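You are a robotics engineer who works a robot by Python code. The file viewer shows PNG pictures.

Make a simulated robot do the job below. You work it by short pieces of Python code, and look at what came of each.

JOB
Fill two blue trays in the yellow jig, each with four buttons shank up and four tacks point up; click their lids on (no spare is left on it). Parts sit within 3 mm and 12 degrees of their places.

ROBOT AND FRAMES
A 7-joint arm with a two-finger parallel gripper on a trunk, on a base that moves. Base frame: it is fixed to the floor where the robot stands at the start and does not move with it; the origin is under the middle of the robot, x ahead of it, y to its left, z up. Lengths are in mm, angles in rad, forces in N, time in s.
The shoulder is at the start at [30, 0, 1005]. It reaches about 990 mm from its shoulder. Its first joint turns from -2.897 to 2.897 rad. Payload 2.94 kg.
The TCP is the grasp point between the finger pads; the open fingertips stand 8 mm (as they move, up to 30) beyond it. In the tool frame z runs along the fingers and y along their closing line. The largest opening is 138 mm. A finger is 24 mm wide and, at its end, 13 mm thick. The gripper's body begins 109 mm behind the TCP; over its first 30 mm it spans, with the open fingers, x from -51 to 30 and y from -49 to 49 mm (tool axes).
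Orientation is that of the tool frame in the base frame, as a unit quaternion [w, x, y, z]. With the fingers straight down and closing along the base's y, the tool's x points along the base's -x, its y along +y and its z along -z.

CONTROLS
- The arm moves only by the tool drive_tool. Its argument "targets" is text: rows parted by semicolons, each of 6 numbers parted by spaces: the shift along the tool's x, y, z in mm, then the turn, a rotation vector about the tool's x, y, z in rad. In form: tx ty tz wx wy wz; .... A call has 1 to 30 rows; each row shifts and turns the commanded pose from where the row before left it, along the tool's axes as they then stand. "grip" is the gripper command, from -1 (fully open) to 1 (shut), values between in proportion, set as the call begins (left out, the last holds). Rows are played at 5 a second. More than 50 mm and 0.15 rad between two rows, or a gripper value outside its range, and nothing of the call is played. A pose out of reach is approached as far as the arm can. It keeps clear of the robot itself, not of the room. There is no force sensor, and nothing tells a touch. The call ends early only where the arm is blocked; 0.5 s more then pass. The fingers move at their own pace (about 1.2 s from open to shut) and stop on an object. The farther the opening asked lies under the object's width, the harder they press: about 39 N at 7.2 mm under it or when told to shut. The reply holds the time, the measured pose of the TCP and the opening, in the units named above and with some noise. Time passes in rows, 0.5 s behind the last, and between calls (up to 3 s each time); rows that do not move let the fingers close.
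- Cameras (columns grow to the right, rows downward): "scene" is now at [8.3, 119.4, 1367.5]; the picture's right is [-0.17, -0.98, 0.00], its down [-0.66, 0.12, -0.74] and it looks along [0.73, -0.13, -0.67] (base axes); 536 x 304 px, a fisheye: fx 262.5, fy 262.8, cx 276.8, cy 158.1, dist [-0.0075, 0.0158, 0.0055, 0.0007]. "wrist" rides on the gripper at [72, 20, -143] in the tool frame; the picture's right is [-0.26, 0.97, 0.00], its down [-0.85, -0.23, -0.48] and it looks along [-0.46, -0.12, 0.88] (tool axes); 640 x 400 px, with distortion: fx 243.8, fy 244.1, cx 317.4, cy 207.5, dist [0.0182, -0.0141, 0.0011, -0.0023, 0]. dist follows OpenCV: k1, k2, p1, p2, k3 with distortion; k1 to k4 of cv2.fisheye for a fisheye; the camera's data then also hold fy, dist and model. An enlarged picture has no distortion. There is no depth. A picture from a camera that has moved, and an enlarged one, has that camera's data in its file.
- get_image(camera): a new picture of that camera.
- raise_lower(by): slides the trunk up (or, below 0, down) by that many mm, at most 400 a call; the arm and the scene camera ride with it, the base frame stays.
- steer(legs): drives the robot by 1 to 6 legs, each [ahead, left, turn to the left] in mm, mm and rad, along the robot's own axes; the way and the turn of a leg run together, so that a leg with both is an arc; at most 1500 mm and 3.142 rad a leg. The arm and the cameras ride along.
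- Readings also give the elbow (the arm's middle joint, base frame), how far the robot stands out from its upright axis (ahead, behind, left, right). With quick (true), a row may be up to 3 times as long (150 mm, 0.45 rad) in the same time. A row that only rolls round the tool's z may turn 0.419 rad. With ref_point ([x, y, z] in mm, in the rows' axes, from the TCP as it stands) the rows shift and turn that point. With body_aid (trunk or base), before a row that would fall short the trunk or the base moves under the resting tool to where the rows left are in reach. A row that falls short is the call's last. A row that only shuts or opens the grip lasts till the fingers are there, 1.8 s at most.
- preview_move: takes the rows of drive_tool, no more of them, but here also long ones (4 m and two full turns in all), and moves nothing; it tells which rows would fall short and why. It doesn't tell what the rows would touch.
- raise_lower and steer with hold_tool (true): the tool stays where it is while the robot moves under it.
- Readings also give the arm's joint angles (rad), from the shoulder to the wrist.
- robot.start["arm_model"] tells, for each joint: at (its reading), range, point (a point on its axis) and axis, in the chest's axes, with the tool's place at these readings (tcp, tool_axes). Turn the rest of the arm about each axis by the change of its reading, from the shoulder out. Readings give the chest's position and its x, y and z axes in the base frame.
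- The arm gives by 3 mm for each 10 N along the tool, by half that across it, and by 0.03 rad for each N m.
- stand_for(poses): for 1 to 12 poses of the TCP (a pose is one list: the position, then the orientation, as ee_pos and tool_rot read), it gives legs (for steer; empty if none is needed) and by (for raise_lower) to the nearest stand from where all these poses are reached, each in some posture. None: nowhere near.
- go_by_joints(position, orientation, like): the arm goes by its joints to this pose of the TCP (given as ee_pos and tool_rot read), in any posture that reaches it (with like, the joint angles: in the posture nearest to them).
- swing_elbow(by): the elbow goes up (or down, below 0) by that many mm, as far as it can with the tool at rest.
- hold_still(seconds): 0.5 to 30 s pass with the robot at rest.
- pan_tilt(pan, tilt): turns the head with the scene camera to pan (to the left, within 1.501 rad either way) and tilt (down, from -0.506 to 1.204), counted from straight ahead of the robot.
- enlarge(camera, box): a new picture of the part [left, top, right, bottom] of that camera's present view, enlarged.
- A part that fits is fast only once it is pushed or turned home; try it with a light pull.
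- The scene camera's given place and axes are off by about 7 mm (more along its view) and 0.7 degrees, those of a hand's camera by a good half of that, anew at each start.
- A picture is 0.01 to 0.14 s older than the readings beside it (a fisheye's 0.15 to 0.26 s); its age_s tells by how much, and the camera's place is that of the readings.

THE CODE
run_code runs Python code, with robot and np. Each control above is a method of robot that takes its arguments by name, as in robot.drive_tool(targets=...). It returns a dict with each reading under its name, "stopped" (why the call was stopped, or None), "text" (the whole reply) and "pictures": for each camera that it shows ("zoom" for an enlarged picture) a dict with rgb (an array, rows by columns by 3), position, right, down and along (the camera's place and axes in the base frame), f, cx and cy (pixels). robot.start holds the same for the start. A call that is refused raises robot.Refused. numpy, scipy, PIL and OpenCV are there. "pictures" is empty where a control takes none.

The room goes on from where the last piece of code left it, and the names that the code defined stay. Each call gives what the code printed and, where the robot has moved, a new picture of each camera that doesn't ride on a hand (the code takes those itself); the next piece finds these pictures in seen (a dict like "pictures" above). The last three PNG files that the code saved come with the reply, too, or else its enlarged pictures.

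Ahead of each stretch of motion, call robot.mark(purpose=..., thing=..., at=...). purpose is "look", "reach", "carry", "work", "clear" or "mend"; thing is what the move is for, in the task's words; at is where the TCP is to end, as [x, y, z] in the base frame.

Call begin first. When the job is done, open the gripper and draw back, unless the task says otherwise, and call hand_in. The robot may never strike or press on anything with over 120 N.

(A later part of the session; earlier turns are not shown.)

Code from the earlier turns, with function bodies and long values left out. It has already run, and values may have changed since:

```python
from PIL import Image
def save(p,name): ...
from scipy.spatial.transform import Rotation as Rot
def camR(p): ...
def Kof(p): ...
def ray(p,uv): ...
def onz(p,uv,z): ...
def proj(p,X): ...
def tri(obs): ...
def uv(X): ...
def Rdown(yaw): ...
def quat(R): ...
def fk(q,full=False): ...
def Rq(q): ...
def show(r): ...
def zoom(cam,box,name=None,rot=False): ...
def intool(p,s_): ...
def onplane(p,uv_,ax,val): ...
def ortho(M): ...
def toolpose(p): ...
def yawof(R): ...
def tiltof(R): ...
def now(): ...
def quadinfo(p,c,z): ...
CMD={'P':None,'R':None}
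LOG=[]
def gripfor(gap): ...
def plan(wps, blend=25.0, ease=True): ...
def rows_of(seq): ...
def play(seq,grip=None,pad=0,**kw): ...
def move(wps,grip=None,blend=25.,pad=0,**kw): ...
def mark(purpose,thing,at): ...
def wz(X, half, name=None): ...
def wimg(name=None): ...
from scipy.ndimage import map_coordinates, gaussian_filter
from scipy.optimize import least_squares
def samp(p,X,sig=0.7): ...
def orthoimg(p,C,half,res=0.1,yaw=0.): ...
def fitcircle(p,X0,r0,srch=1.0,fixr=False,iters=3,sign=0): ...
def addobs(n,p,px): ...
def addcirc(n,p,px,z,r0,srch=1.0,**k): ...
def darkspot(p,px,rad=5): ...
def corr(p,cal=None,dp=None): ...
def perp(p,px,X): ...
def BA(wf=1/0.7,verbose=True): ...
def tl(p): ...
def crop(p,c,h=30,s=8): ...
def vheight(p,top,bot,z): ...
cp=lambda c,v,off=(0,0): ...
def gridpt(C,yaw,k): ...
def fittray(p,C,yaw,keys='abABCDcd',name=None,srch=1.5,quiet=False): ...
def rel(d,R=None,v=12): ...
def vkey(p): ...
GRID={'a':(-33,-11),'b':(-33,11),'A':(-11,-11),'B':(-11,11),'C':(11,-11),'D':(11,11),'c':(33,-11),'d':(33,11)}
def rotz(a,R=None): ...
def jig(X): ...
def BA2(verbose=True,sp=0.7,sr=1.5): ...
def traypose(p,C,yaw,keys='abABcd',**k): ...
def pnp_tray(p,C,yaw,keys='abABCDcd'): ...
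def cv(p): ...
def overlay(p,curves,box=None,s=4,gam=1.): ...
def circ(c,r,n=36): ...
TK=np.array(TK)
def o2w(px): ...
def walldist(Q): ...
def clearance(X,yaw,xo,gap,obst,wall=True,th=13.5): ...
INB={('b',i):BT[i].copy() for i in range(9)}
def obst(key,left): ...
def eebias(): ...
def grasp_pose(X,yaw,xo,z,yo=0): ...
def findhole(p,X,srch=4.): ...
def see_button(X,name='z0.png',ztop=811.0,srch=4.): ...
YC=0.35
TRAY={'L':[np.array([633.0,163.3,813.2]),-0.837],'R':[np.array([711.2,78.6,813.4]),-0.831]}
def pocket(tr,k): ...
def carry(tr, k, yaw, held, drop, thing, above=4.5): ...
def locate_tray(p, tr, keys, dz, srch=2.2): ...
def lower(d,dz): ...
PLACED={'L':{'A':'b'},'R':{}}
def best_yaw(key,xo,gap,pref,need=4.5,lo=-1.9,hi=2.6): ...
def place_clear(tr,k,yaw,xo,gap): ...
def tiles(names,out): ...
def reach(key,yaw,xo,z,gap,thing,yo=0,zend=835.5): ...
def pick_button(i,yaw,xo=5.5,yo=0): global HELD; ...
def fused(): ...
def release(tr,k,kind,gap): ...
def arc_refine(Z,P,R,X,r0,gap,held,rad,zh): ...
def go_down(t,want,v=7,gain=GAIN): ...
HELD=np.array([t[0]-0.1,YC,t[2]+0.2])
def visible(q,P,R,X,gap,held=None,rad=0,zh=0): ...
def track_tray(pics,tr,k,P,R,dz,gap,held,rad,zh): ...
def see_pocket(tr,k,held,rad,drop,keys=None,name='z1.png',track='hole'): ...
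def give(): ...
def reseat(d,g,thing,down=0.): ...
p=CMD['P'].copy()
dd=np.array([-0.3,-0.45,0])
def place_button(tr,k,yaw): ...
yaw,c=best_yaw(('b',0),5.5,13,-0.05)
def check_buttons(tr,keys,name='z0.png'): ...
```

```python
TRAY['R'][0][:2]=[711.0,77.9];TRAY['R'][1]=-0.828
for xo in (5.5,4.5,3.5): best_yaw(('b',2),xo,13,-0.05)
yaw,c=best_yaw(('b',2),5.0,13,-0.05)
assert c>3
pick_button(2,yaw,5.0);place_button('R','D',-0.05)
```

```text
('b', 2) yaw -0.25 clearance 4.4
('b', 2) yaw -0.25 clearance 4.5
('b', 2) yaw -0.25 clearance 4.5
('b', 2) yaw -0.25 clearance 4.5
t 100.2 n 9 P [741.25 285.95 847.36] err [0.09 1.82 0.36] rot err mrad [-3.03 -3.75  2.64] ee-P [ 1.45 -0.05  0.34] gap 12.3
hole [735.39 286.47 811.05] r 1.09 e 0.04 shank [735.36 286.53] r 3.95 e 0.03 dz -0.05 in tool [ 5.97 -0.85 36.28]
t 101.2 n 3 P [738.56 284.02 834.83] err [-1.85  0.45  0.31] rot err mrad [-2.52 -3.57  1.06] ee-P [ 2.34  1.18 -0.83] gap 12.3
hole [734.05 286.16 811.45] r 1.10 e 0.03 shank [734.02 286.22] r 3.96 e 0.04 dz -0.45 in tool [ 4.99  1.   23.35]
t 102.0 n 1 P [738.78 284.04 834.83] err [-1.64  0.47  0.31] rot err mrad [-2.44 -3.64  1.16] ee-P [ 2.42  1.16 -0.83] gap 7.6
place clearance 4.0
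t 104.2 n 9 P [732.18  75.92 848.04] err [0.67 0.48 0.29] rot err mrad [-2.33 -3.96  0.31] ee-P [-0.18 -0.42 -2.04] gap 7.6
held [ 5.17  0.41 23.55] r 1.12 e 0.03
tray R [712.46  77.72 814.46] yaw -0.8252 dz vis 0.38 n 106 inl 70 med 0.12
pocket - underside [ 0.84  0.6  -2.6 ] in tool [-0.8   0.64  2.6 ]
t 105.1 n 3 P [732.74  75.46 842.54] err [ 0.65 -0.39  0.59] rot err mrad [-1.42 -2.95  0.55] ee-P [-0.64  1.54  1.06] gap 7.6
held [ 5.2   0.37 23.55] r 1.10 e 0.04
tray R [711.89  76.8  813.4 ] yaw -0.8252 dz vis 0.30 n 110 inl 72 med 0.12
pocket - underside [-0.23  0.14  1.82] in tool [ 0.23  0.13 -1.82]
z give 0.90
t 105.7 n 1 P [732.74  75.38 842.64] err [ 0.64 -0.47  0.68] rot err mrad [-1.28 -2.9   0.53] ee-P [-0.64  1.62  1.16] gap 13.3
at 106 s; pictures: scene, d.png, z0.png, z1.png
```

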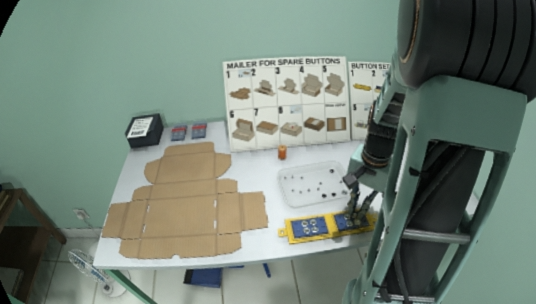

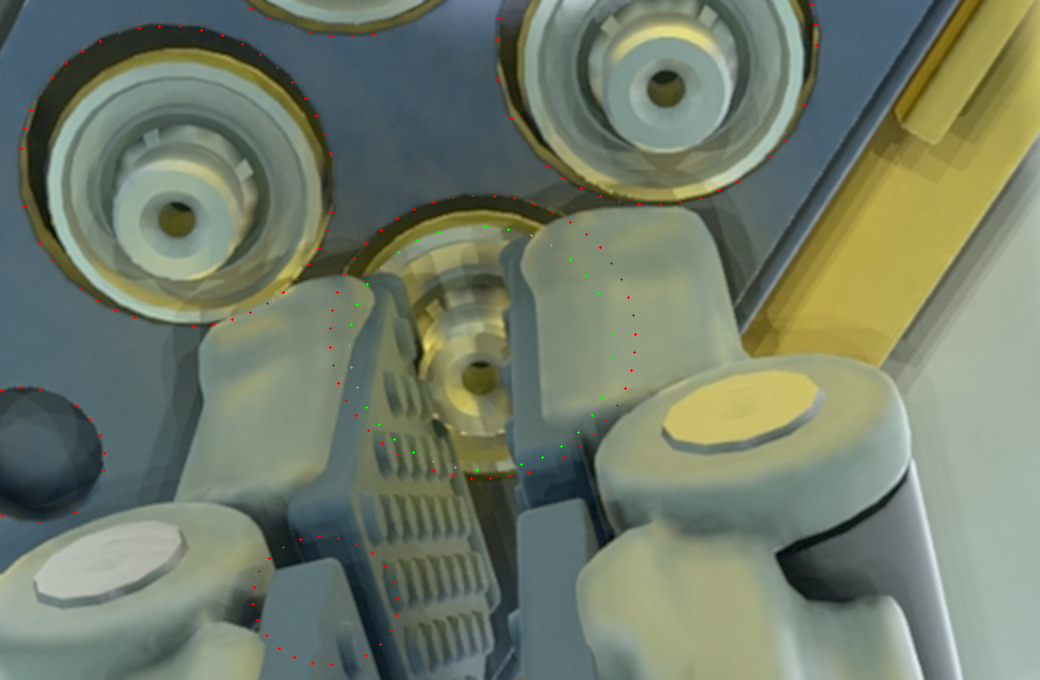

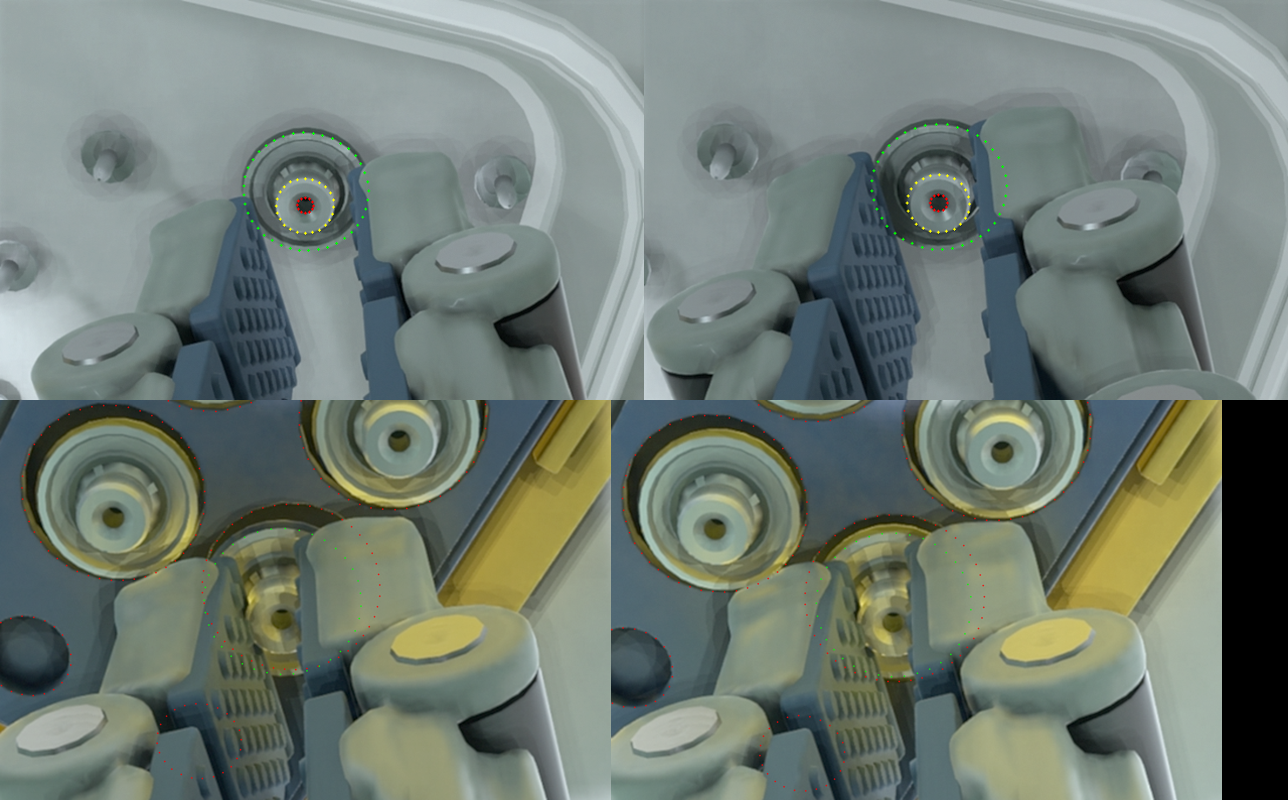

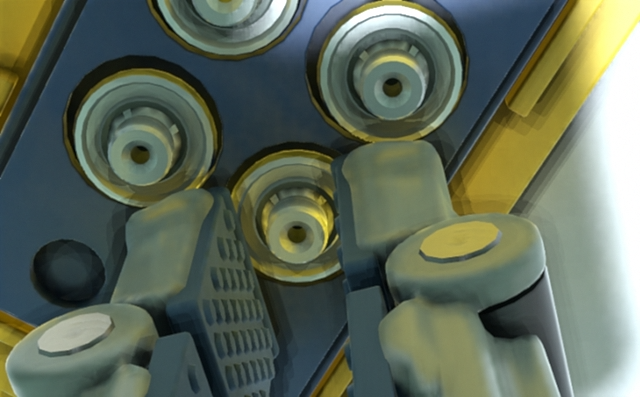

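```python
ZH=803.5
def see_tack(X,name='z0.png',srch=3.):
    P,R,dz=fused();X=np.array([X[0],X[1],ZH-dz]);Z=wz(X,54);q=corr(Z);gap=LOG[-1]['r']['finger_gap']
    ang=np.linspace(0,2*np.pi,60,endpoint=False);D=np.c_[np.cos(ang),np.sin(ang),0*ang];r0=3.88
    def vis(c):
        Q=c+D*r0;o=R.T@(q['position']-P);Qt=(Q-P)@R;ok=np.ones(len(Q),bool)
        for z in (27.3,20,10,0):
            f=(z-o[2])/(Qt[:,2]-o[2]);a=o+(Qt-o)*f[:,None];y_=np.abs(a[:,1]-YC);ok&=~((np.abs(a[:,0])<(12.7 if z>5 else 15))&(y_>gap/2-0.5)&(y_<gap/2+14))
        return ok
    best=None
    g=np.arange(-srch,srch+.01,0.2);A,B=np.meshgrid(g,g);Cs=X+np.c_[A.ravel(),B.ravel(),0*A.ravel()]
    Gd=np.linalg.norm(np.log(samp(q,Cs[:,None,:]+D[None]*(r0+0.15))+15)-np.log(samp(q,Cs[:,None,:]+D[None]*(r0-0.15))+15),axis=2)
    M=np.array([vis(c) for c in Cs]);sc=(np.minimum(np.nan_to_num(Gd),0.25)*M).sum(1)/(M.sum(1)+8);c=Cs[sc.argmax()].copy()
    for it in range(2):
        ok=vis(c);rr=np.arange(-.4,.41,0.04);I=samp(q,c+D[ok][:,None,:]*(r0+rr)[None,:,None]);gg=np.linalg.norm(np.gradient(np.log(I+15),axis=1),axis=2)
        pts=(c+D[ok]*(r0+rr[gg.argmax(1)])[:,None])[:,:2]
        so=least_squares(lambda x:np.linalg.norm(pts-x,axis=1)-r0,c[:2],loss='cauchy',f_scale=0.1);c[:2]=so.x
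    t=R.T@(c-P);print('tack',c,'n',ok.sum(),'e %.2f'%np.median(abs(so.fun)),'dz %.2f'%dz,'in tool',t)
    if name: Image.fromarray(overlay(q,[(circ(c,r0,24),(255,0,0)),(c+np.array([[0,0,9.2]]),(0,255,0))],(160,70,480,300),2,0.8)).save(name)
    return c,t
key=('t',7);xo=7.
yaw,c=best_yaw(key,xo,9,-0.05)
r=reach(key,yaw,xo,843.5,9,'tack',zend=833)
c,t=see_tack(INB[key],'z0.png')
```

```text
('t', 7) yaw -0.05 clearance 17.1
t 107.7 n 8 P [795.89 211.86 843.33] err [ 1.51  1.38 -0.17] rot err mrad [-1.8 -2.7 -0.1] ee-P [-0.79  0.94  1.07] gap 7.9
tack [787.8  211.77 803.05] n 51 e 0.09 dz 0.45 in tool [ 8.2  -0.43 40.26]
at 108 s; pictures: scene, z0.png
```

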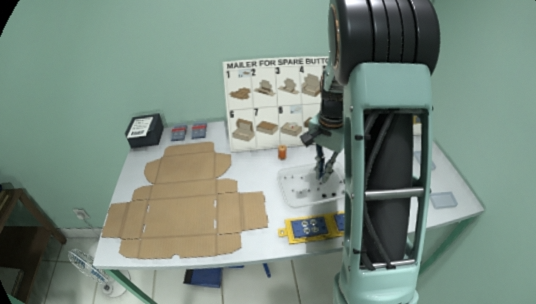

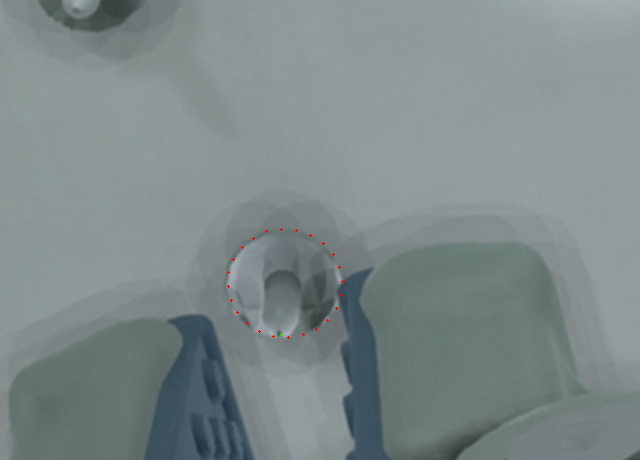

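```python
def down_to(t,want,z,gain=0.65):
    d=CMD['R']@np.array([t[0]-want[0],t[1]-want[1],0])*gain;d[2]=z-CMD['P'][2]
    return play([(CMD['P']+d*[a,a,b],CMD['R']) for a,b in ((.8,.4),(1,.8),(1,1))])
r=down_to(t,(xo,YC),832.8)
c,t=see_tack(c,'z0.png',2.)
assert abs(t[0]-xo)<2 and abs(t[1]-YC)<2
r=play([],grip=1.0,pad=1)
c2,t2=see_tack(c,'z1.png',1.5)
```

```text
t 108.7 n 3 P [794.12 209.88 833.18] err [ 0.54 -0.14  0.38] rot err mrad [-2.46 -4.51 -1.31] ee-P [-0.32  2.82  0.92] gap 7.9
tack [787.77 210.73 803.35] n 36 e 0.06 dz 0.15 in tool [ 6.53  0.59 29.8 ]
t 109.5 n 1 P [794.1  210.07 833.47] err [0.52 0.06 0.67] rot err mrad [-2.46 -4.39 -1.43] ee-P [-0.3   2.73  0.93] gap 1.2
tack [788.23 209.24 803.48] n 1 e 0.00 dz 0.02 in tool [ 5.96 -1.07 29.97]
at 110 s; pictures: scene, z0.png, z1.png
```

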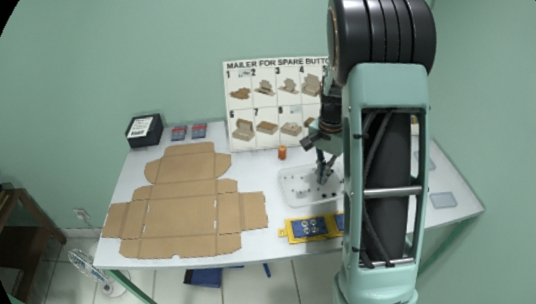

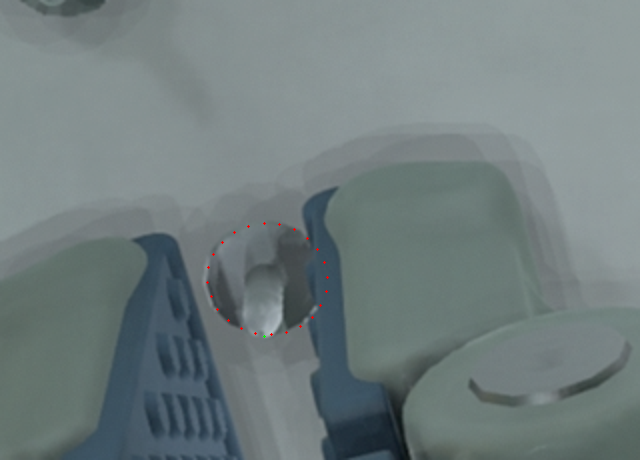

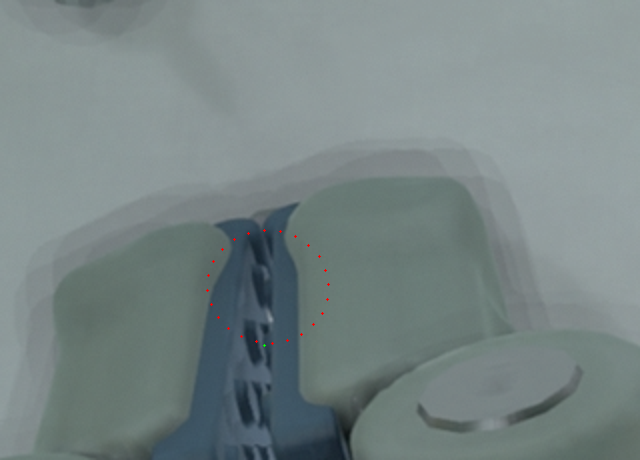

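```python
def track_tray(pics,tr,k,P,R,dz,gap,held,rad,zh):
    C,yaw=TRAY[tr];C=C.copy();C[2]-=dz;l=LOG[-1]
    C[:2]+=(0.4*(l['P']-np.array(l['r']['ee_pos']))+0.3*(l['P']-l['cP']-[0,1.,0]))[:2]
    x=np.r_[C,yaw];x0=x.copy();qs=[corr(p) for p in pics];o=qs[0]['position']
    for it,s in enumerate((2.6,1.0,0.6,0.45)):
        E=[];G=[];RR=[];Wt=[]
        for a in GRID:
            r0=4.93 if a.islower() else 9.88;c=gridpt(x[:3],x[3],a);full=PLACED[tr].get(a)=='b'
            ang=np.linspace(0,2*np.pi,60 if a.islower() else 72,endpoint=False);D=np.c_[np.cos(ang),np.sin(ang),0*ang]
            to=(o-c)*[1,1,0];lean=np.linalg.norm(to)/(o[2]-c[2]);to/=np.linalg.norm(to)
            ok=visible(qs[0],P,R,c+D*r0,gap,held,rad,zh)&((D@to)*lean>(-0.0 if a in PLACED[tr] else -0.07))
            if ok.sum()<3: continue
            D=D[ok];rr=np.arange(-s,s+.01,0.04);Xs=c+D[:,None,:]*(r0+rr)[None,:,None]
            I=samp(qs[0],Xs)
            for q in qs[1:]:
                bad=np.isnan(I).any((1,2))
                if bad.any(): I[bad]=samp(q,Xs[bad])
            if a in PLACED[tr]:
                bl=np.clip(I[...,2]-0.5*(I[...,0]+I[...,1]),0,None)+0.25*I[...,2]*(I[...,2]>1.15*I[...,0]);g=np.gradient(gaussian_filter(np.nan_to_num(bl),(0,2))+0*bl,axis=1)
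            else: g=np.linalg.norm(np.gradient(np.log(I+15),axis=1),axis=2)
            good=~np.isnan(g).any(1);g=np.nan_to_num(g);j=g.argmax(1);good&=(j>0)&(j<len(rr)-1)
            for i in np.where(good)[0]:
                E.append(c+D[i]*(r0+rr[j[i]]));G.append(gridpt((0,0,0),0,a));RR.append(r0);Wt.append((1.0 if a==k else 0.6 if np.linalg.norm(np.subtract(GRID[a],GRID[k]))<33 else 0.35)*(0.5 if a in PLACED[tr] else 1))
        E,G,RR,Wt=map(np.array,(E,G,RR,Wt))
        def res(x):
            Ei=o+(E-o)*((x[2]-o[2])/(E[:,2]-o[2]))[:,None];return np.linalg.norm((Ei-Rot.from_euler('z',x[3]).apply(G)-x[:3])[:,:2],axis=1)-RR
        if it==0:
            best=max(((np.sum(Wt*np.exp(-(res(x+[a,b,0,0])/0.25)**2)),a,b) for a in np.arange(-2.6,2.7,.2) for b in np.arange(-2.6,2.7,.2)));x=x+[best[1],best[2],0,0];continue
        so=least_squares(lambda x:np.r_[np.sqrt(Wt*np.log1p((res(x)/0.15)**2))*np.sign(res(x))*0.6,(x[2]-x0[2])/0.5,(x[3]-x0[3])/0.005],x,x_scale=[1,1,1,.01]);x=so.x
    rs=res(x);print('tray',tr,x[:3],'yaw %.4f'%x[3],'dz vis %.2f'%(x[2]-x0[2]),'n',len(rs),'inl',int((abs(rs)<0.2).sum()),'med %.2f'%np.median(abs(rs)))
    return x[:3],x[3]
def see_pocket(tr,k,held,rad,drop,keys=None,name='z1.png',track='hole'):
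    P,R,dz=fused();h=np.array(held,float)
    Z=wz(0.75*pocket(tr,k)+0.25*TRAY[tr][0],54);T=wz(TRAY[tr][0],85)
    C,yaw=track_tray([Z,T],tr,k,P,R,dz,LOG[-1]['r']['finger_gap'],h,rad,[h[2]+drop,h[2]+drop-1]);X=gridpt(C,yaw,k)
    under=P+R@(h+[0,0,drop]);d=X-under
    print('pocket - underside',d,'in tool',R.T@d)
    if name: Image.fromarray(overlay(corr(Z),[(circ(gridpt(C,yaw,a),9.88 if a.isupper() else 4.93,48 if a.isupper() else 24),(255,0,0)) for a in GRID]+[(circ(under+[0,0,0.6],rad,24),(0,255,0))],None,2,0.7)).save(name)
    return d,h
HELD=np.array([t[0],YC,t[2]+0.1]);del INB[key]
print(place_clear('R','c',-0.05,HELD[0],8))
r=carry('R','c',-0.05,HELD,0.6,'tack',above=2.8)
d,h=see_pocket('R','c',HELD,3.88,0.6,name='z0.png')
wz(TK[7],54,'z1.png')
```

```text
5.797206007048077
t 111.7 n 9 P [732.05  44.66 847.87] err [0.33 0.38 1.37] rot err mrad [-2.62  1.36  1.52] ee-P [ 0.45  1.04 -0.27] gap 1.2
tray R [710.7   77.38 814.59] yaw -0.8215 dz vis 0.67 n 212 inl 186 med 0.10
pocket - underside [-0.39  0.48 -2.78] in tool [0.41 0.47 2.78]
at 112 s; pictures: scene, z0.png, z1.png
```

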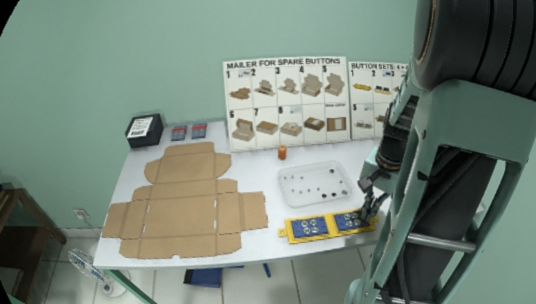

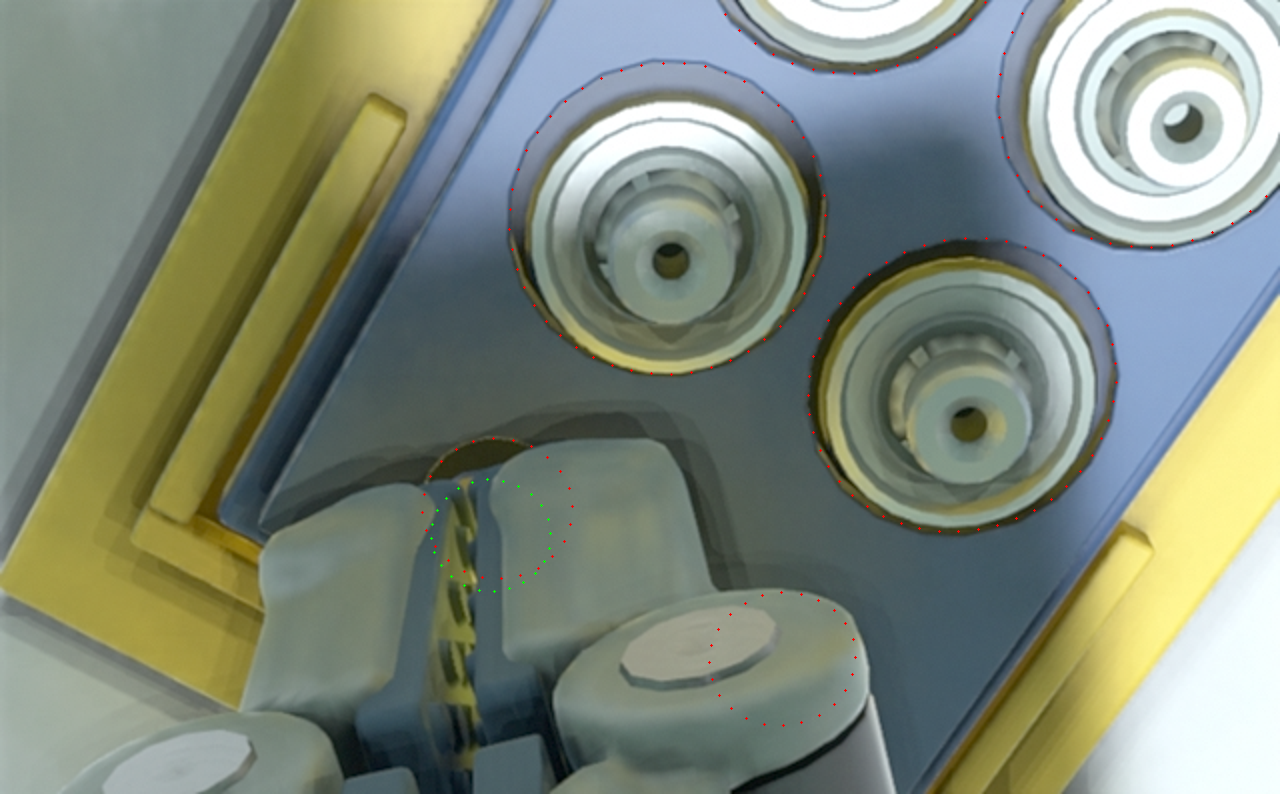

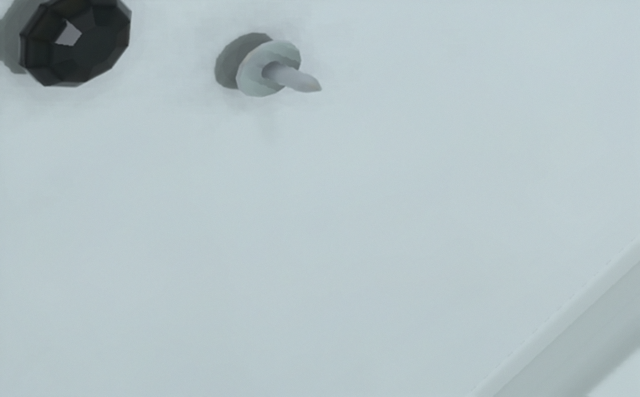

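```python
r=lower(d*0.7,810.4+HELD[2]+0.6-CMD['P'][2])
d,h=see_pocket('R','c',HELD,3.88,0.6,name='z0.png');print('give %.2f'%give())
```

```text
t 112.5 n 3 P [732.06  45.71 841.96] err [0.62 1.09 1.06] rot err mrad [-0.95 -0.57  3.03] ee-P [ 0.04  0.69 -1.16] gap 1.2
tray R [711.12  77.75 814.09] yaw -0.8257 dz vis -0.03 n 195 inl 182 med 0.07
pocket - underside [-0.16 -0.3   2.63] in tool [ 0.15 -0.31 -2.63]
give -0.07
at 112 s; pictures: scene, z0.png
```

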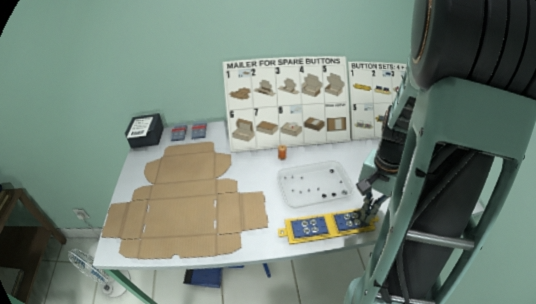

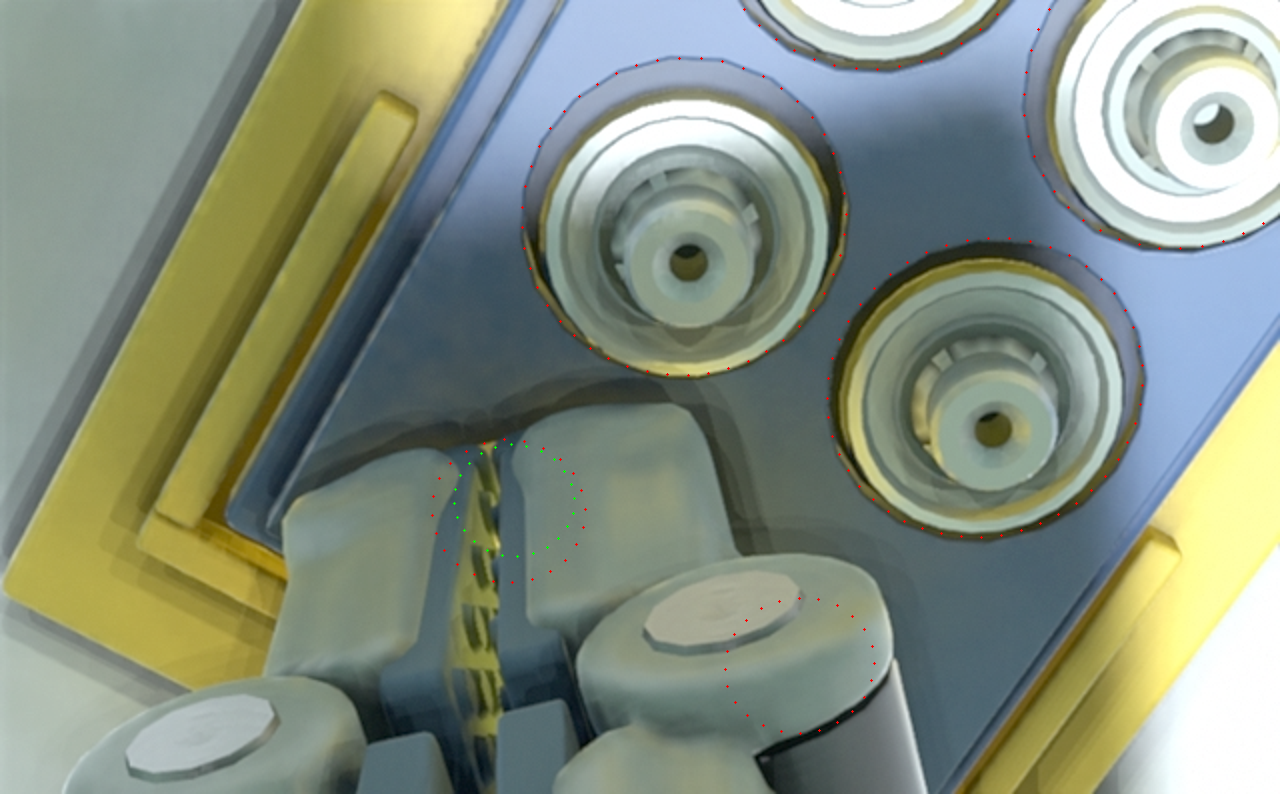

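```python
release('R','c','t',8.5)
d,h=see_pocket('R','c',HELD,3.88,0.6,name='z0.png')
```

```text
t 113.0 n 1 P [732.44  46.21 841.98] err [0.99 1.59 1.08] rot err mrad [-0.41  0.35  3.38] ee-P [-0.44  0.09 -0.68] gap 8.0
tray R [711.49  78.26 813.84] yaw -0.8254 dz vis -0.12 n 194 inl 178 med 0.07
pocket - underside [-0.14 -0.3   2.35] in tool [ 0.13 -0.3  -2.35]
at 113 s; pictures: scene, z1.png, z0.png
```

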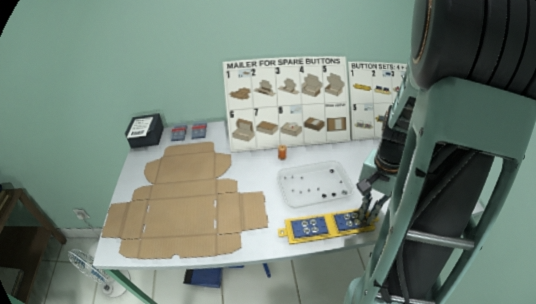

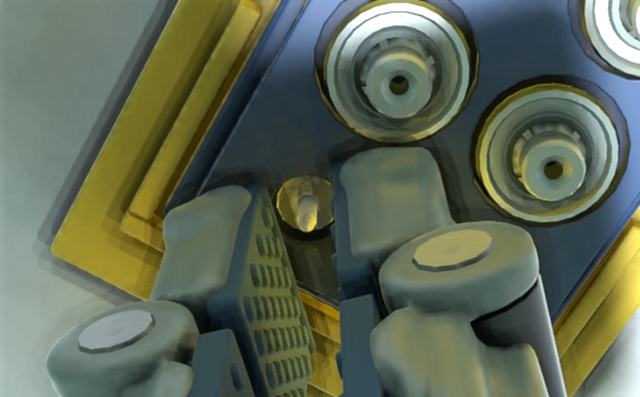

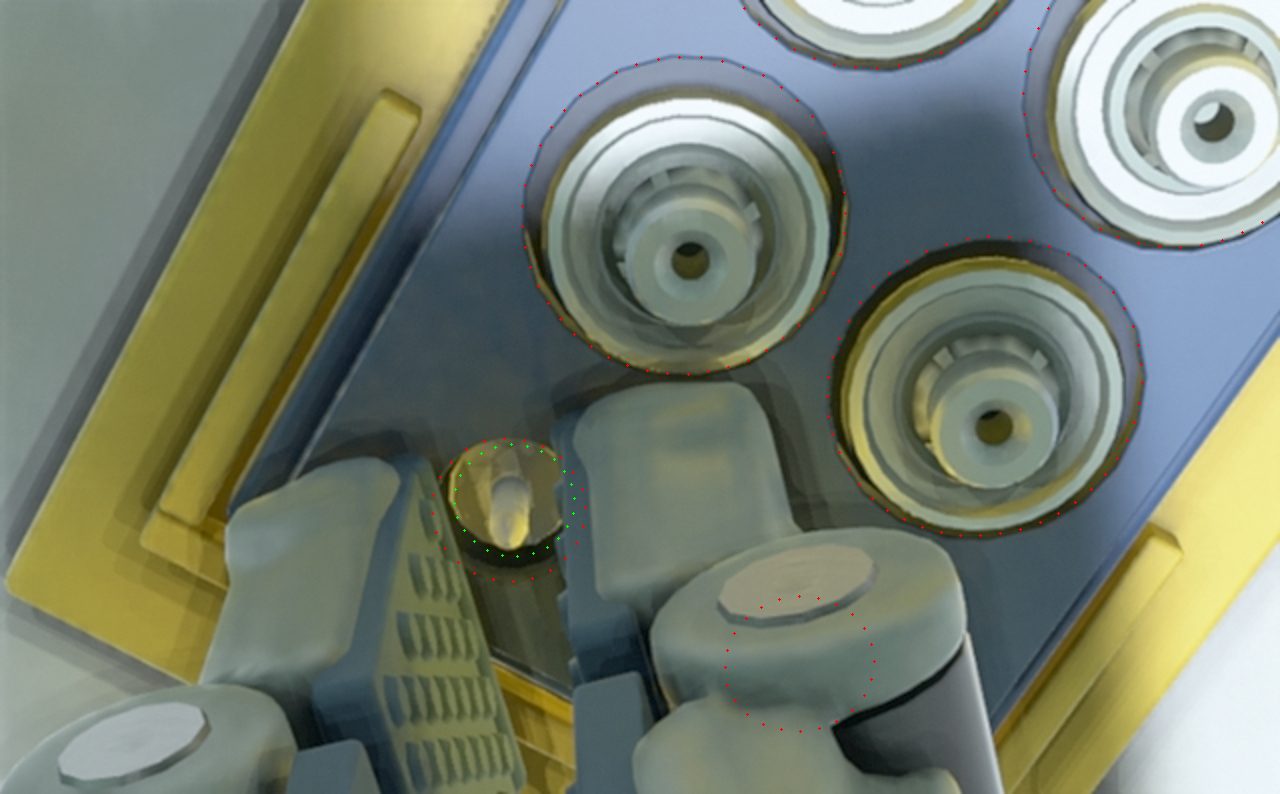

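```python
def table(left,ids,xo):
    for i in ids: print('t',i,xo,np.round([clearance(TK[i],y_,xo,8.5,obst(('t',i),left)) for y_ in ys]).astype(int))
ys=np.arange(-1.0,2.61,0.2);print('      ',ys)
left=list(INB);print(left);table(left,[0,1,2,3,6],7)
left.remove(('t',2));print();table(left,[0,1,3,6],7)
left.remove(('t',6));left.remove(('t',1));print();table(left,[0,3],7)
left.remove(('t',0));left.remove(('t',3));print()
for xo in (-6,-7.5):
  for yo in (0,1,-1): print('t4',xo,yo,[float(round(clearance(TK[4]-Rdown(y_)[:,1]*yo,y_,xo,8.5,obst(('t',4),left)),1)) for y_ in (0.7,0.75,0.8,0.85,0.9,0.95)])
for xo,y0 in ((8.5,2.39),(9,2.39),(-8.5,-0.75)): print('t8',xo,[float(round(clearance(TK[8],y0+y_,xo,8.5,obst(('t',8),left)),1)) for y_ in (-.1,-.05,0,.05,.1)])
```

```text
[-1.  -0.8 -0.6 -0.4 -0.2 -0.   0.2  0.4  0.6  0.8  1.   1.2  1.4  1.6  1.8  2.   2.2  2.4  2.6]
[('b', 8), ('t', 0), ('t', 1), ('t', 2), ('t', 3), ('t', 4), ('t', 5), ('t', 6), ('t', 8), ('k', 0), ('k', 1), ('k', 2)]
t 0 7 [ 1  0 -2 -2  0  2  3  3  2  4  4  1  0 -1 -1  0  3  6  3]
t 1 7 [ 4  4  4  3  1 -2  1  3  2  1 -2 -2 -1  1  2  2  1 -1 -2]
t 2 7 [ 7  8  7  6  3  1  4  6  5  6  5  4  2 -2  0  2  4  4  4]
t 3 7 [ 2  2  0 -3 -5 -6 -6 -5 -2  1 -2 -4 -6 -6 -5 -4 -1  2  2]
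t 6 7 [0 2 4 4 3 4 6 9 9 9 8 7 4 1 4 6 5 3 4]

t 0 7 [ 1  0 -2 -2  0  2  3  3  2  4  4  1  0 -1 -1  0  3  6  3]
t 1 7 [15 14 11  8  5  3  3  3  2  1 -2 -2 -1  1  2  2  1 -1 -2]
t 3 7 [ 2  2  0 -3 -5 -6 -6 -5 -2  1 -2 -4 -6 -6 -5 -4 -1  2  2]
t 6 7 [ 0  2  4  4  3  4  6  9 13 15 16 17 16 14 11  7  5  3  4]

t 0 7 [15 19 17 14 11  9  7  7  6  7  4  1  0 -1 -1  0  3  6  3]
t 3 7 [ 2  2  0 -3 -5 -6 -6 -5 -2  1 -2 -4 -6 -6 -5 -4 -1  2  2]

t4 -6 0 [2.5, 2.9, 2.8, 2.7, 2.6, 2.4]
t4 -6 1 [2.6, 3.4, 3.8, 3.7, 3.2, 2.3]
t4 -6 -1 [1.9, 1.9, 1.8, 1.7, 1.6, 1.4]
t4 -7.5 0 [2.9, 2.9, 2.8, 2.7, 2.6, 2.4]
t4 -7.5 1 [3.9, 3.9, 3.8, 3.7, 3.6, 3.4]
t4 -7.5 -1 [1.9, 1.9, 1.8, 1.7, 1.6, 1.4]
t8 8.5 [-0.1, 0.7, 1.6, 0.8, -0.1]
t8 9 [0.4, 1.2, 2.1, 1.3, 0.4]
t8 -8.5 [-0.1, 0.8, 1.6, 0.8, -0.1]
at 113 s; pictures: none, as the robot has not moved
```

```python
TRAY['R'][0][:]=[711.0,77.9,813.4];TRAY['R'][1]=-0.826
def pick_tack(i,yaw,xo=7.,yo=0.,z=832.8):
    global HELD
    key=('t',i);print('pick clearance %.1f'%clearance(INB[key]-Rdown(yaw)[:,1]*yo,yaw,xo,8.5,obst(key,INB)))
    r=reach(key,yaw,xo,843.5,8.5,'tack',yo,zend=z);assert not r['stopped']
    c,t=see_tack(INB[key],'/tmp/im/a.png');assert np.hypot(t[0]-xo,t[1]-YC-yo)<3.3,'far off'
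    r=down_to(t,(xo,YC+yo),z)
    c,t=see_tack(c,'/tmp/im/b.png',2.4);assert abs(t[0]-xo)<2 and t[0]<9.8 and abs(t[1]-YC)<2.2,'off at the grasp'
    r=play([],grip=1.0,pad=1);assert 0.6<r['finger_gap']<3,'gap'
    HELD=np.array([t[0],YC,t[2]+0.1]);del INB[key]
def place_tack(tr,k,yaw):
    print('place clearance %.1f'%place_clear(tr,k,yaw,HELD[0],8.5))
    r=carry(tr,k,yaw,HELD,0.6,'tack',above=2.6);assert not r['stopped'] and r['finger_gap']>0.5
    d,h=see_pocket(tr,k,HELD,3.88,0.6,name='/tmp/im/c.png');assert np.hypot(d[0],d[1])<3.5,'pocket far off'
    zf=810.4+HELD[2]+0.6
    if np.hypot(d[0],d[1])>1.3:
        r=play([(CMD['P']+[0.6*d[0],0.6*d[1],-0.6],CMD['R']),(CMD['P']+[0.7*d[0],0.7*d[1],-1.5],CMD['R'])])
        d,h=see_pocket(tr,k,HELD,3.88,0.6,name='/tmp/im/c.png')
    r=lower(d*0.7,zf-CMD['P'][2])
    d,h=see_pocket(tr,k,HELD,3.88,0.6,name='/tmp/im/d.png')
    tiles(['/tmp/im/%s.png'%a for a in 'abcd'],'z0.png');print('z give %.2f'%give())
    assert np.hypot(d[0],d[1])<0.9 and give()<1.3,'not seated'
    release(tr,k,'t',8.5)
    Image.open('z1.png').crop((160,80,480,320)).resize((960,720),Image.BICUBIC).save('z1.png')
pick_tack(2,-0.45);place_tack('R','d',-0.1)
```

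```text
pick clearance 6.1
t 115.3 n 9 P [751.24 224.6  843.97] err [1.27 1.74 0.47] rot err mrad [-2.57 -4.32 -0.12] ee-P [ 0.36 -0.1  -0.57] gap 8.0
tack [743.75 227.67 803.93] n 51 e 0.10 dz -0.43 in tool [ 8.28 -0.48 40.  ]
t 116.3 n 3 P [749.54 222.7  833.16] err [ 0.55 -0.04  0.36] rot err mrad [-2.68 -2.2   1.89] ee-P [-1.14  0.3   0.34] gap 8.0
tack [744.11 226.36 803.55] n 35 e 0.07 dz -0.05 in tool [ 6.58  0.99 29.59]
t 117.1 n 1 P [749.42 222.71 833.34] err [ 0.43 -0.02  0.54] rot err mrad [-2.6  -2.01  2.  ] ee-P [-1.12  0.29  0.26] gap 1.2
place clearance 6.6
t 119.1 n 8 P [748.3   59.05 846.11] err [ 0.33  0.16 -0.18] rot err mrad [-1.62 -0.92  0.95] ee-P [-0.1   2.05  1.49] gap 1.2
tray R [711.24  76.85 813.05] yaw -0.8261 dz vis 0.26 n 254 inl 193 med 0.12
pocket - underside [-0.12  0.04 -2.76] in tool [0.13 0.03 2.76]
t 119.8 n 3 P [747.69  60.16 841.15] err [-0.19  1.24  0.47] rot err mrad [-0.67 -0.51 -0.86] ee-P [0.01 1.34 1.95] gap 1.2
tray R [710.59  77.89 812.77] yaw -0.8279 dz vis -0.15 n 236 inl 197 med 0.11
pocket - underside [-0.19 -0.12  1.91] in tool [ 0.17 -0.14 -1.91]
z give 1.35
Traceback (most recent call last):
  File "code80", line 26, in <module>
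    pick_tack(2,-0.45);place_tack('R','d',-0.1)
                       ~~~~~~~~~~^^^^^^^^^^^^^^
  File "code80", line 23, in place_tack
    assert np.hypot(d[0],d[1])<0.9 and give()<1.3,'not seated'
           ^^^^^^^^^^^^^^^^^^^^^^^^^^^^^^^^^^^^^^
AssertionError: not seated
at 120 s; pictures: scene, c.png, d.png, z0.png
```

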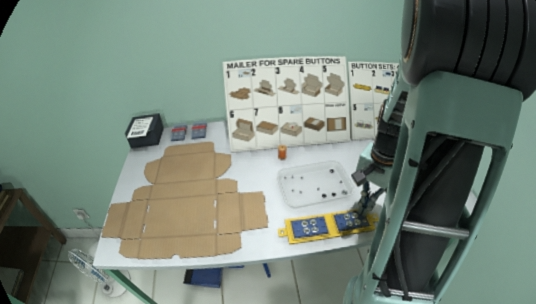

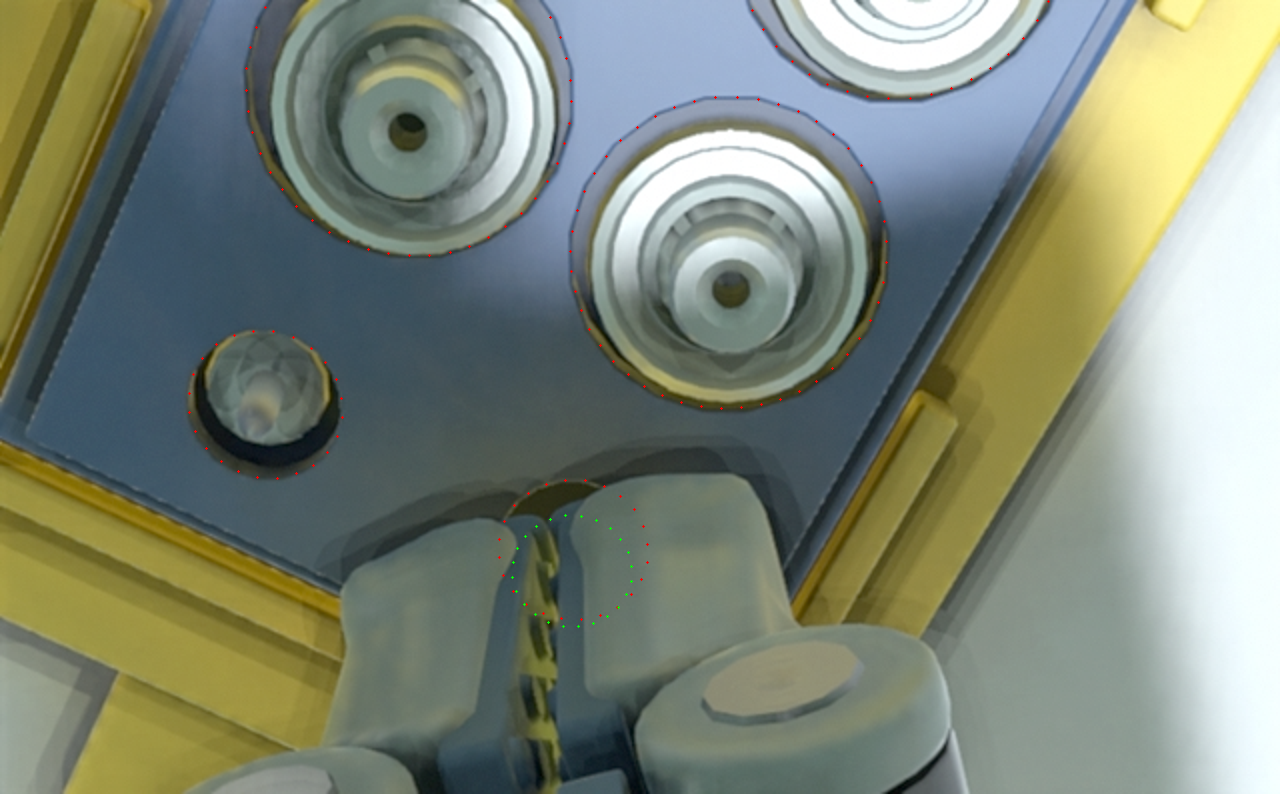

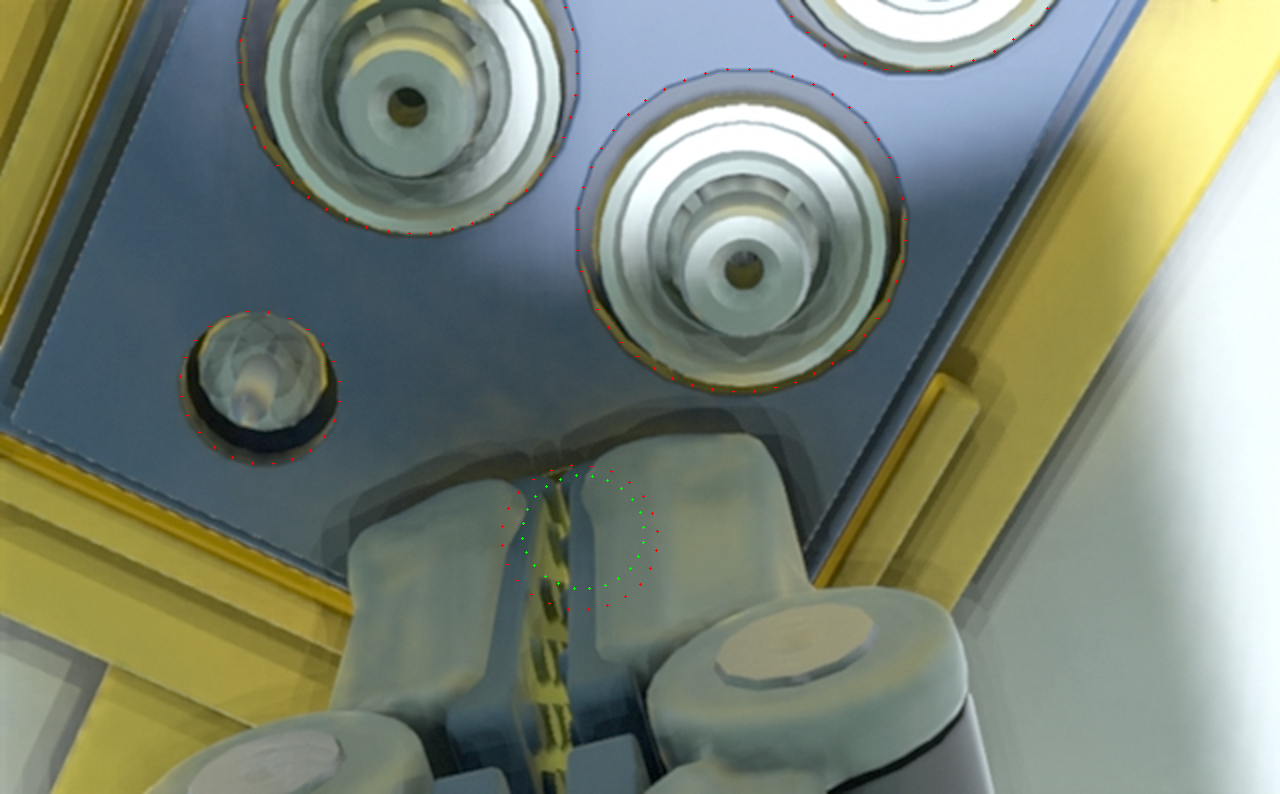

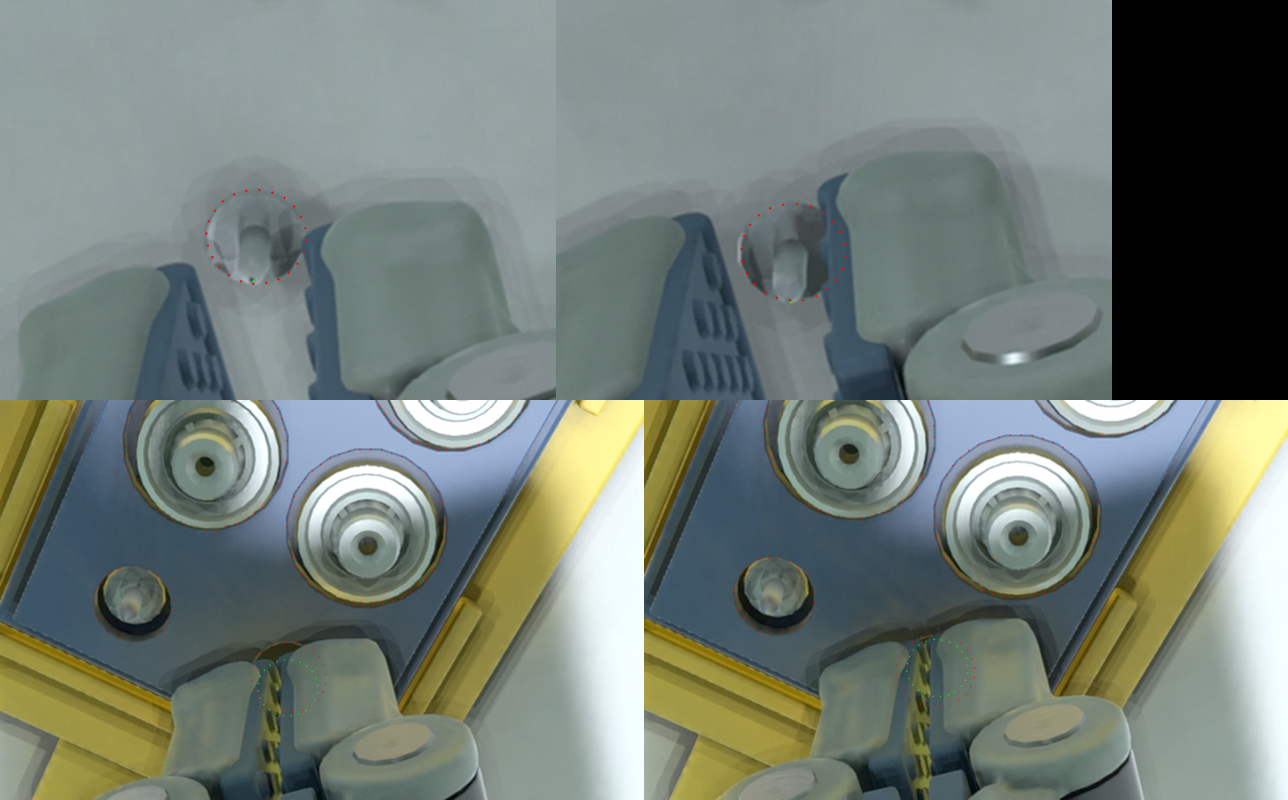

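```python
def look_tack(tr,k,name='z1.png'):
    P,R,dz=fused();Z=wz(0.75*pocket(tr,k)+0.25*TRAY[tr][0],54);T=wz(TRAY[tr][0],85)
    C,yaw=track_tray([Z,T],tr,k,P,R,dz,LOG[-1]['r']['finger_gap'],None,0,0);X=gridpt(C,yaw,k);q=corr(Z);u=proj(q,X)
    c,r_,e,n=fitcircle(q,X-[0,0,1.4],3.8,0.8,fixr=True);print('tack - pocket, in tool',(R.T@(c-X))[:2],'e %.2f'%e)
    Image.fromarray(overlay(q,[(circ(X,4.93,24),(255,0,0)),(np.array([c+[0,0,9.2]]),(0,255,0))],(u[0]-80,u[1]-60,u[0]+80,u[1]+60),5,0.7)).save(name)
def release(tr,k,kind,gap):
    mark('clear','tack',[CMD['P'][0],CMD['P'][1],866])
    r=play([],grip=gripfor(gap),pad=1);PLACED[tr][k]=kind;look_tack(tr,k)
release('R','d','t',8.5)
```

```text
t 120.5 n 1 P [747.72  60.17 841.26] err [-0.17  1.25  0.58] rot err mrad [-0.55 -0.68 -0.89] ee-P [-0.12  1.33  1.94] gap 8.0
tray R [710.65  77.91 812.77] yaw -0.8276 dz vis -0.20 n 240 inl 200 med 0.10
tack - pocket, in tool [-0.12 -0.14] e 0.06
at 121 s; pictures: scene, z1.png
```

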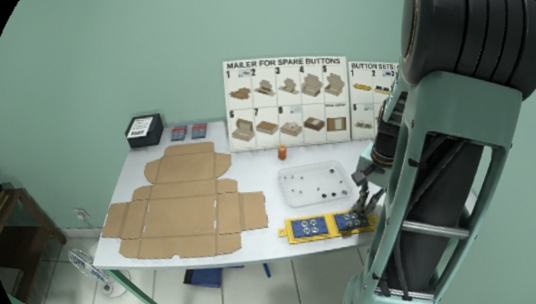

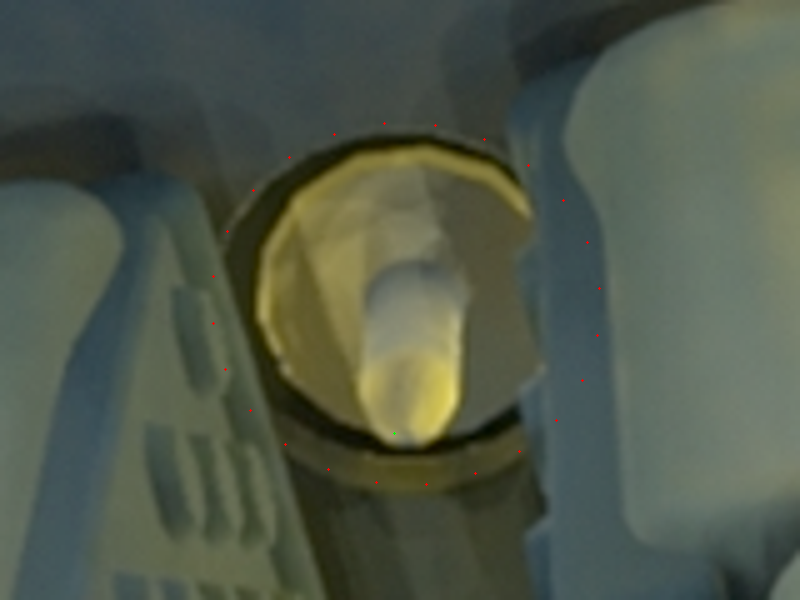

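```python
def place_tack(tr,k,yaw):
    print('place clearance %.1f'%place_clear(tr,k,yaw,HELD[0],8.5))
    r=carry(tr,k,yaw,HELD,0.6,'tack',above=2.6);assert not r['stopped'] and r['finger_gap']>0.5
    d,h=see_pocket(tr,k,HELD,3.88,0.6,name='/tmp/im/c.png');assert np.hypot(d[0],d[1])<3.5,'pocket far off'
    zf=TRAY[tr][0][2]-3.0+HELD[2]+0.6
    if np.hypot(d[0],d[1])>1.3:
        r=play([(CMD['P']+[0.6*d[0],0.6*d[1],-0.6],CMD['R']),(CMD['P']+[0.7*d[0],0.7*d[1],-1.5],CMD['R'])])
        d,h=see_pocket(tr,k,HELD,3.88,0.6,name='/tmp/im/c.png')
    r=lower(d*0.7,zf-CMD['P'][2])
    d,h=see_pocket(tr,k,HELD,3.88,0.6,name='/tmp/im/d.png')
    tiles(['/tmp/im/%s.png'%a for a in 'abcd'],'z0.png');print('z give %.2f'%give())
    assert np.hypot(d[0],d[1])<0.9 and give()<1.6 and d[2]>1.1,'not seated'
    release(tr,k,'t',8.5)
TRAY['L'][0][2]=813.2
for y_ in (-1.7,-1.9,-2.1,-2.3): print(y_,clearance(TK[3],y_,7,8.5,obst(('t',3),INB)))
pick_tack(3,-1.8);place_tack('L','d',-1.55)
```

```text
-1.7 5.653219017940625
-1.9 8.235454962676357
-2.1 10.08052317075893
-2.3 8.29868595158165
pick clearance 6.9
t 124.2 n 17 P [774.05 262.29 844.61] err [0.07 1.07 1.11] rot err mrad [0.07 0.45 6.89] ee-P [-1.75  0.41  0.29] gap 8.0
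tack [777.82 269.19 803.91] n 42 e 0.12 dz -0.41 in tool [ 7.56  2.17 40.7 ]
t 125.1 n 3 P [775.04 262.9  833.16] err [-0.17  1.59  0.36] rot err mrad [-1.35  1.97  0.86] ee-P [1.36 1.5  0.34] gap 8.0
tack [775.83 269.73 803.55] n 32 e 0.06 dz -0.05 in tool [ 6.89 -0.73 29.6 ]
t 125.9 n 1 P [774.8  262.98 833.16] err [-0.41  1.67  0.36] rot err mrad [-1.32  2.05 -1.01] ee-P [1.4  1.52 0.24] gap 1.0
place clearance 7.1
t 128.1 n 9 P [665.11 138.85 845.98] err [ 1.58  1.36 -0.12] rot err mrad [-0.05 -1.13  2.08] ee-P [-1.01  0.75  0.82] gap 1.0
tray L [635.19 163.03 813.1 ] yaw -0.8337 dz vis 0.24 n 223 inl 207 med 0.07
pocket - underside [ 0.17  0.24 -2.58] in tool [0.24 0.17 2.58]
t 129.0 n 3 P [664.7  139.57 841.87] err [1.05 1.91 1.37] rot err mrad [-1.37 -1.87  1.87] ee-P [-0.5  -0.37 -0.67] gap 1.0
tray L [635.05 164.13 814.14] yaw -0.8389 dz vis 0.07 n 208 inl 198 med 0.07
pocket - underside [0.33 0.52 2.58] in tool [ 0.51  0.34 -2.58]
z give 0.55
t 129.6 n 1 P [664.24 138.27 841.61] err [0.59 0.6  1.12] rot err mrad [-1.97 -1.64  2.87] ee-P [0.06 1.23 1.39] gap 8.2
tray L [634.06 162.72 813.2 ] yaw -0.8347 dz vis -0.02 n 217 inl 197 med 0.09
tack - pocket, in tool [-0.32 -0.36] e 0.07
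at 130 s; pictures: scene, d.png, z0.png, z1.png
```

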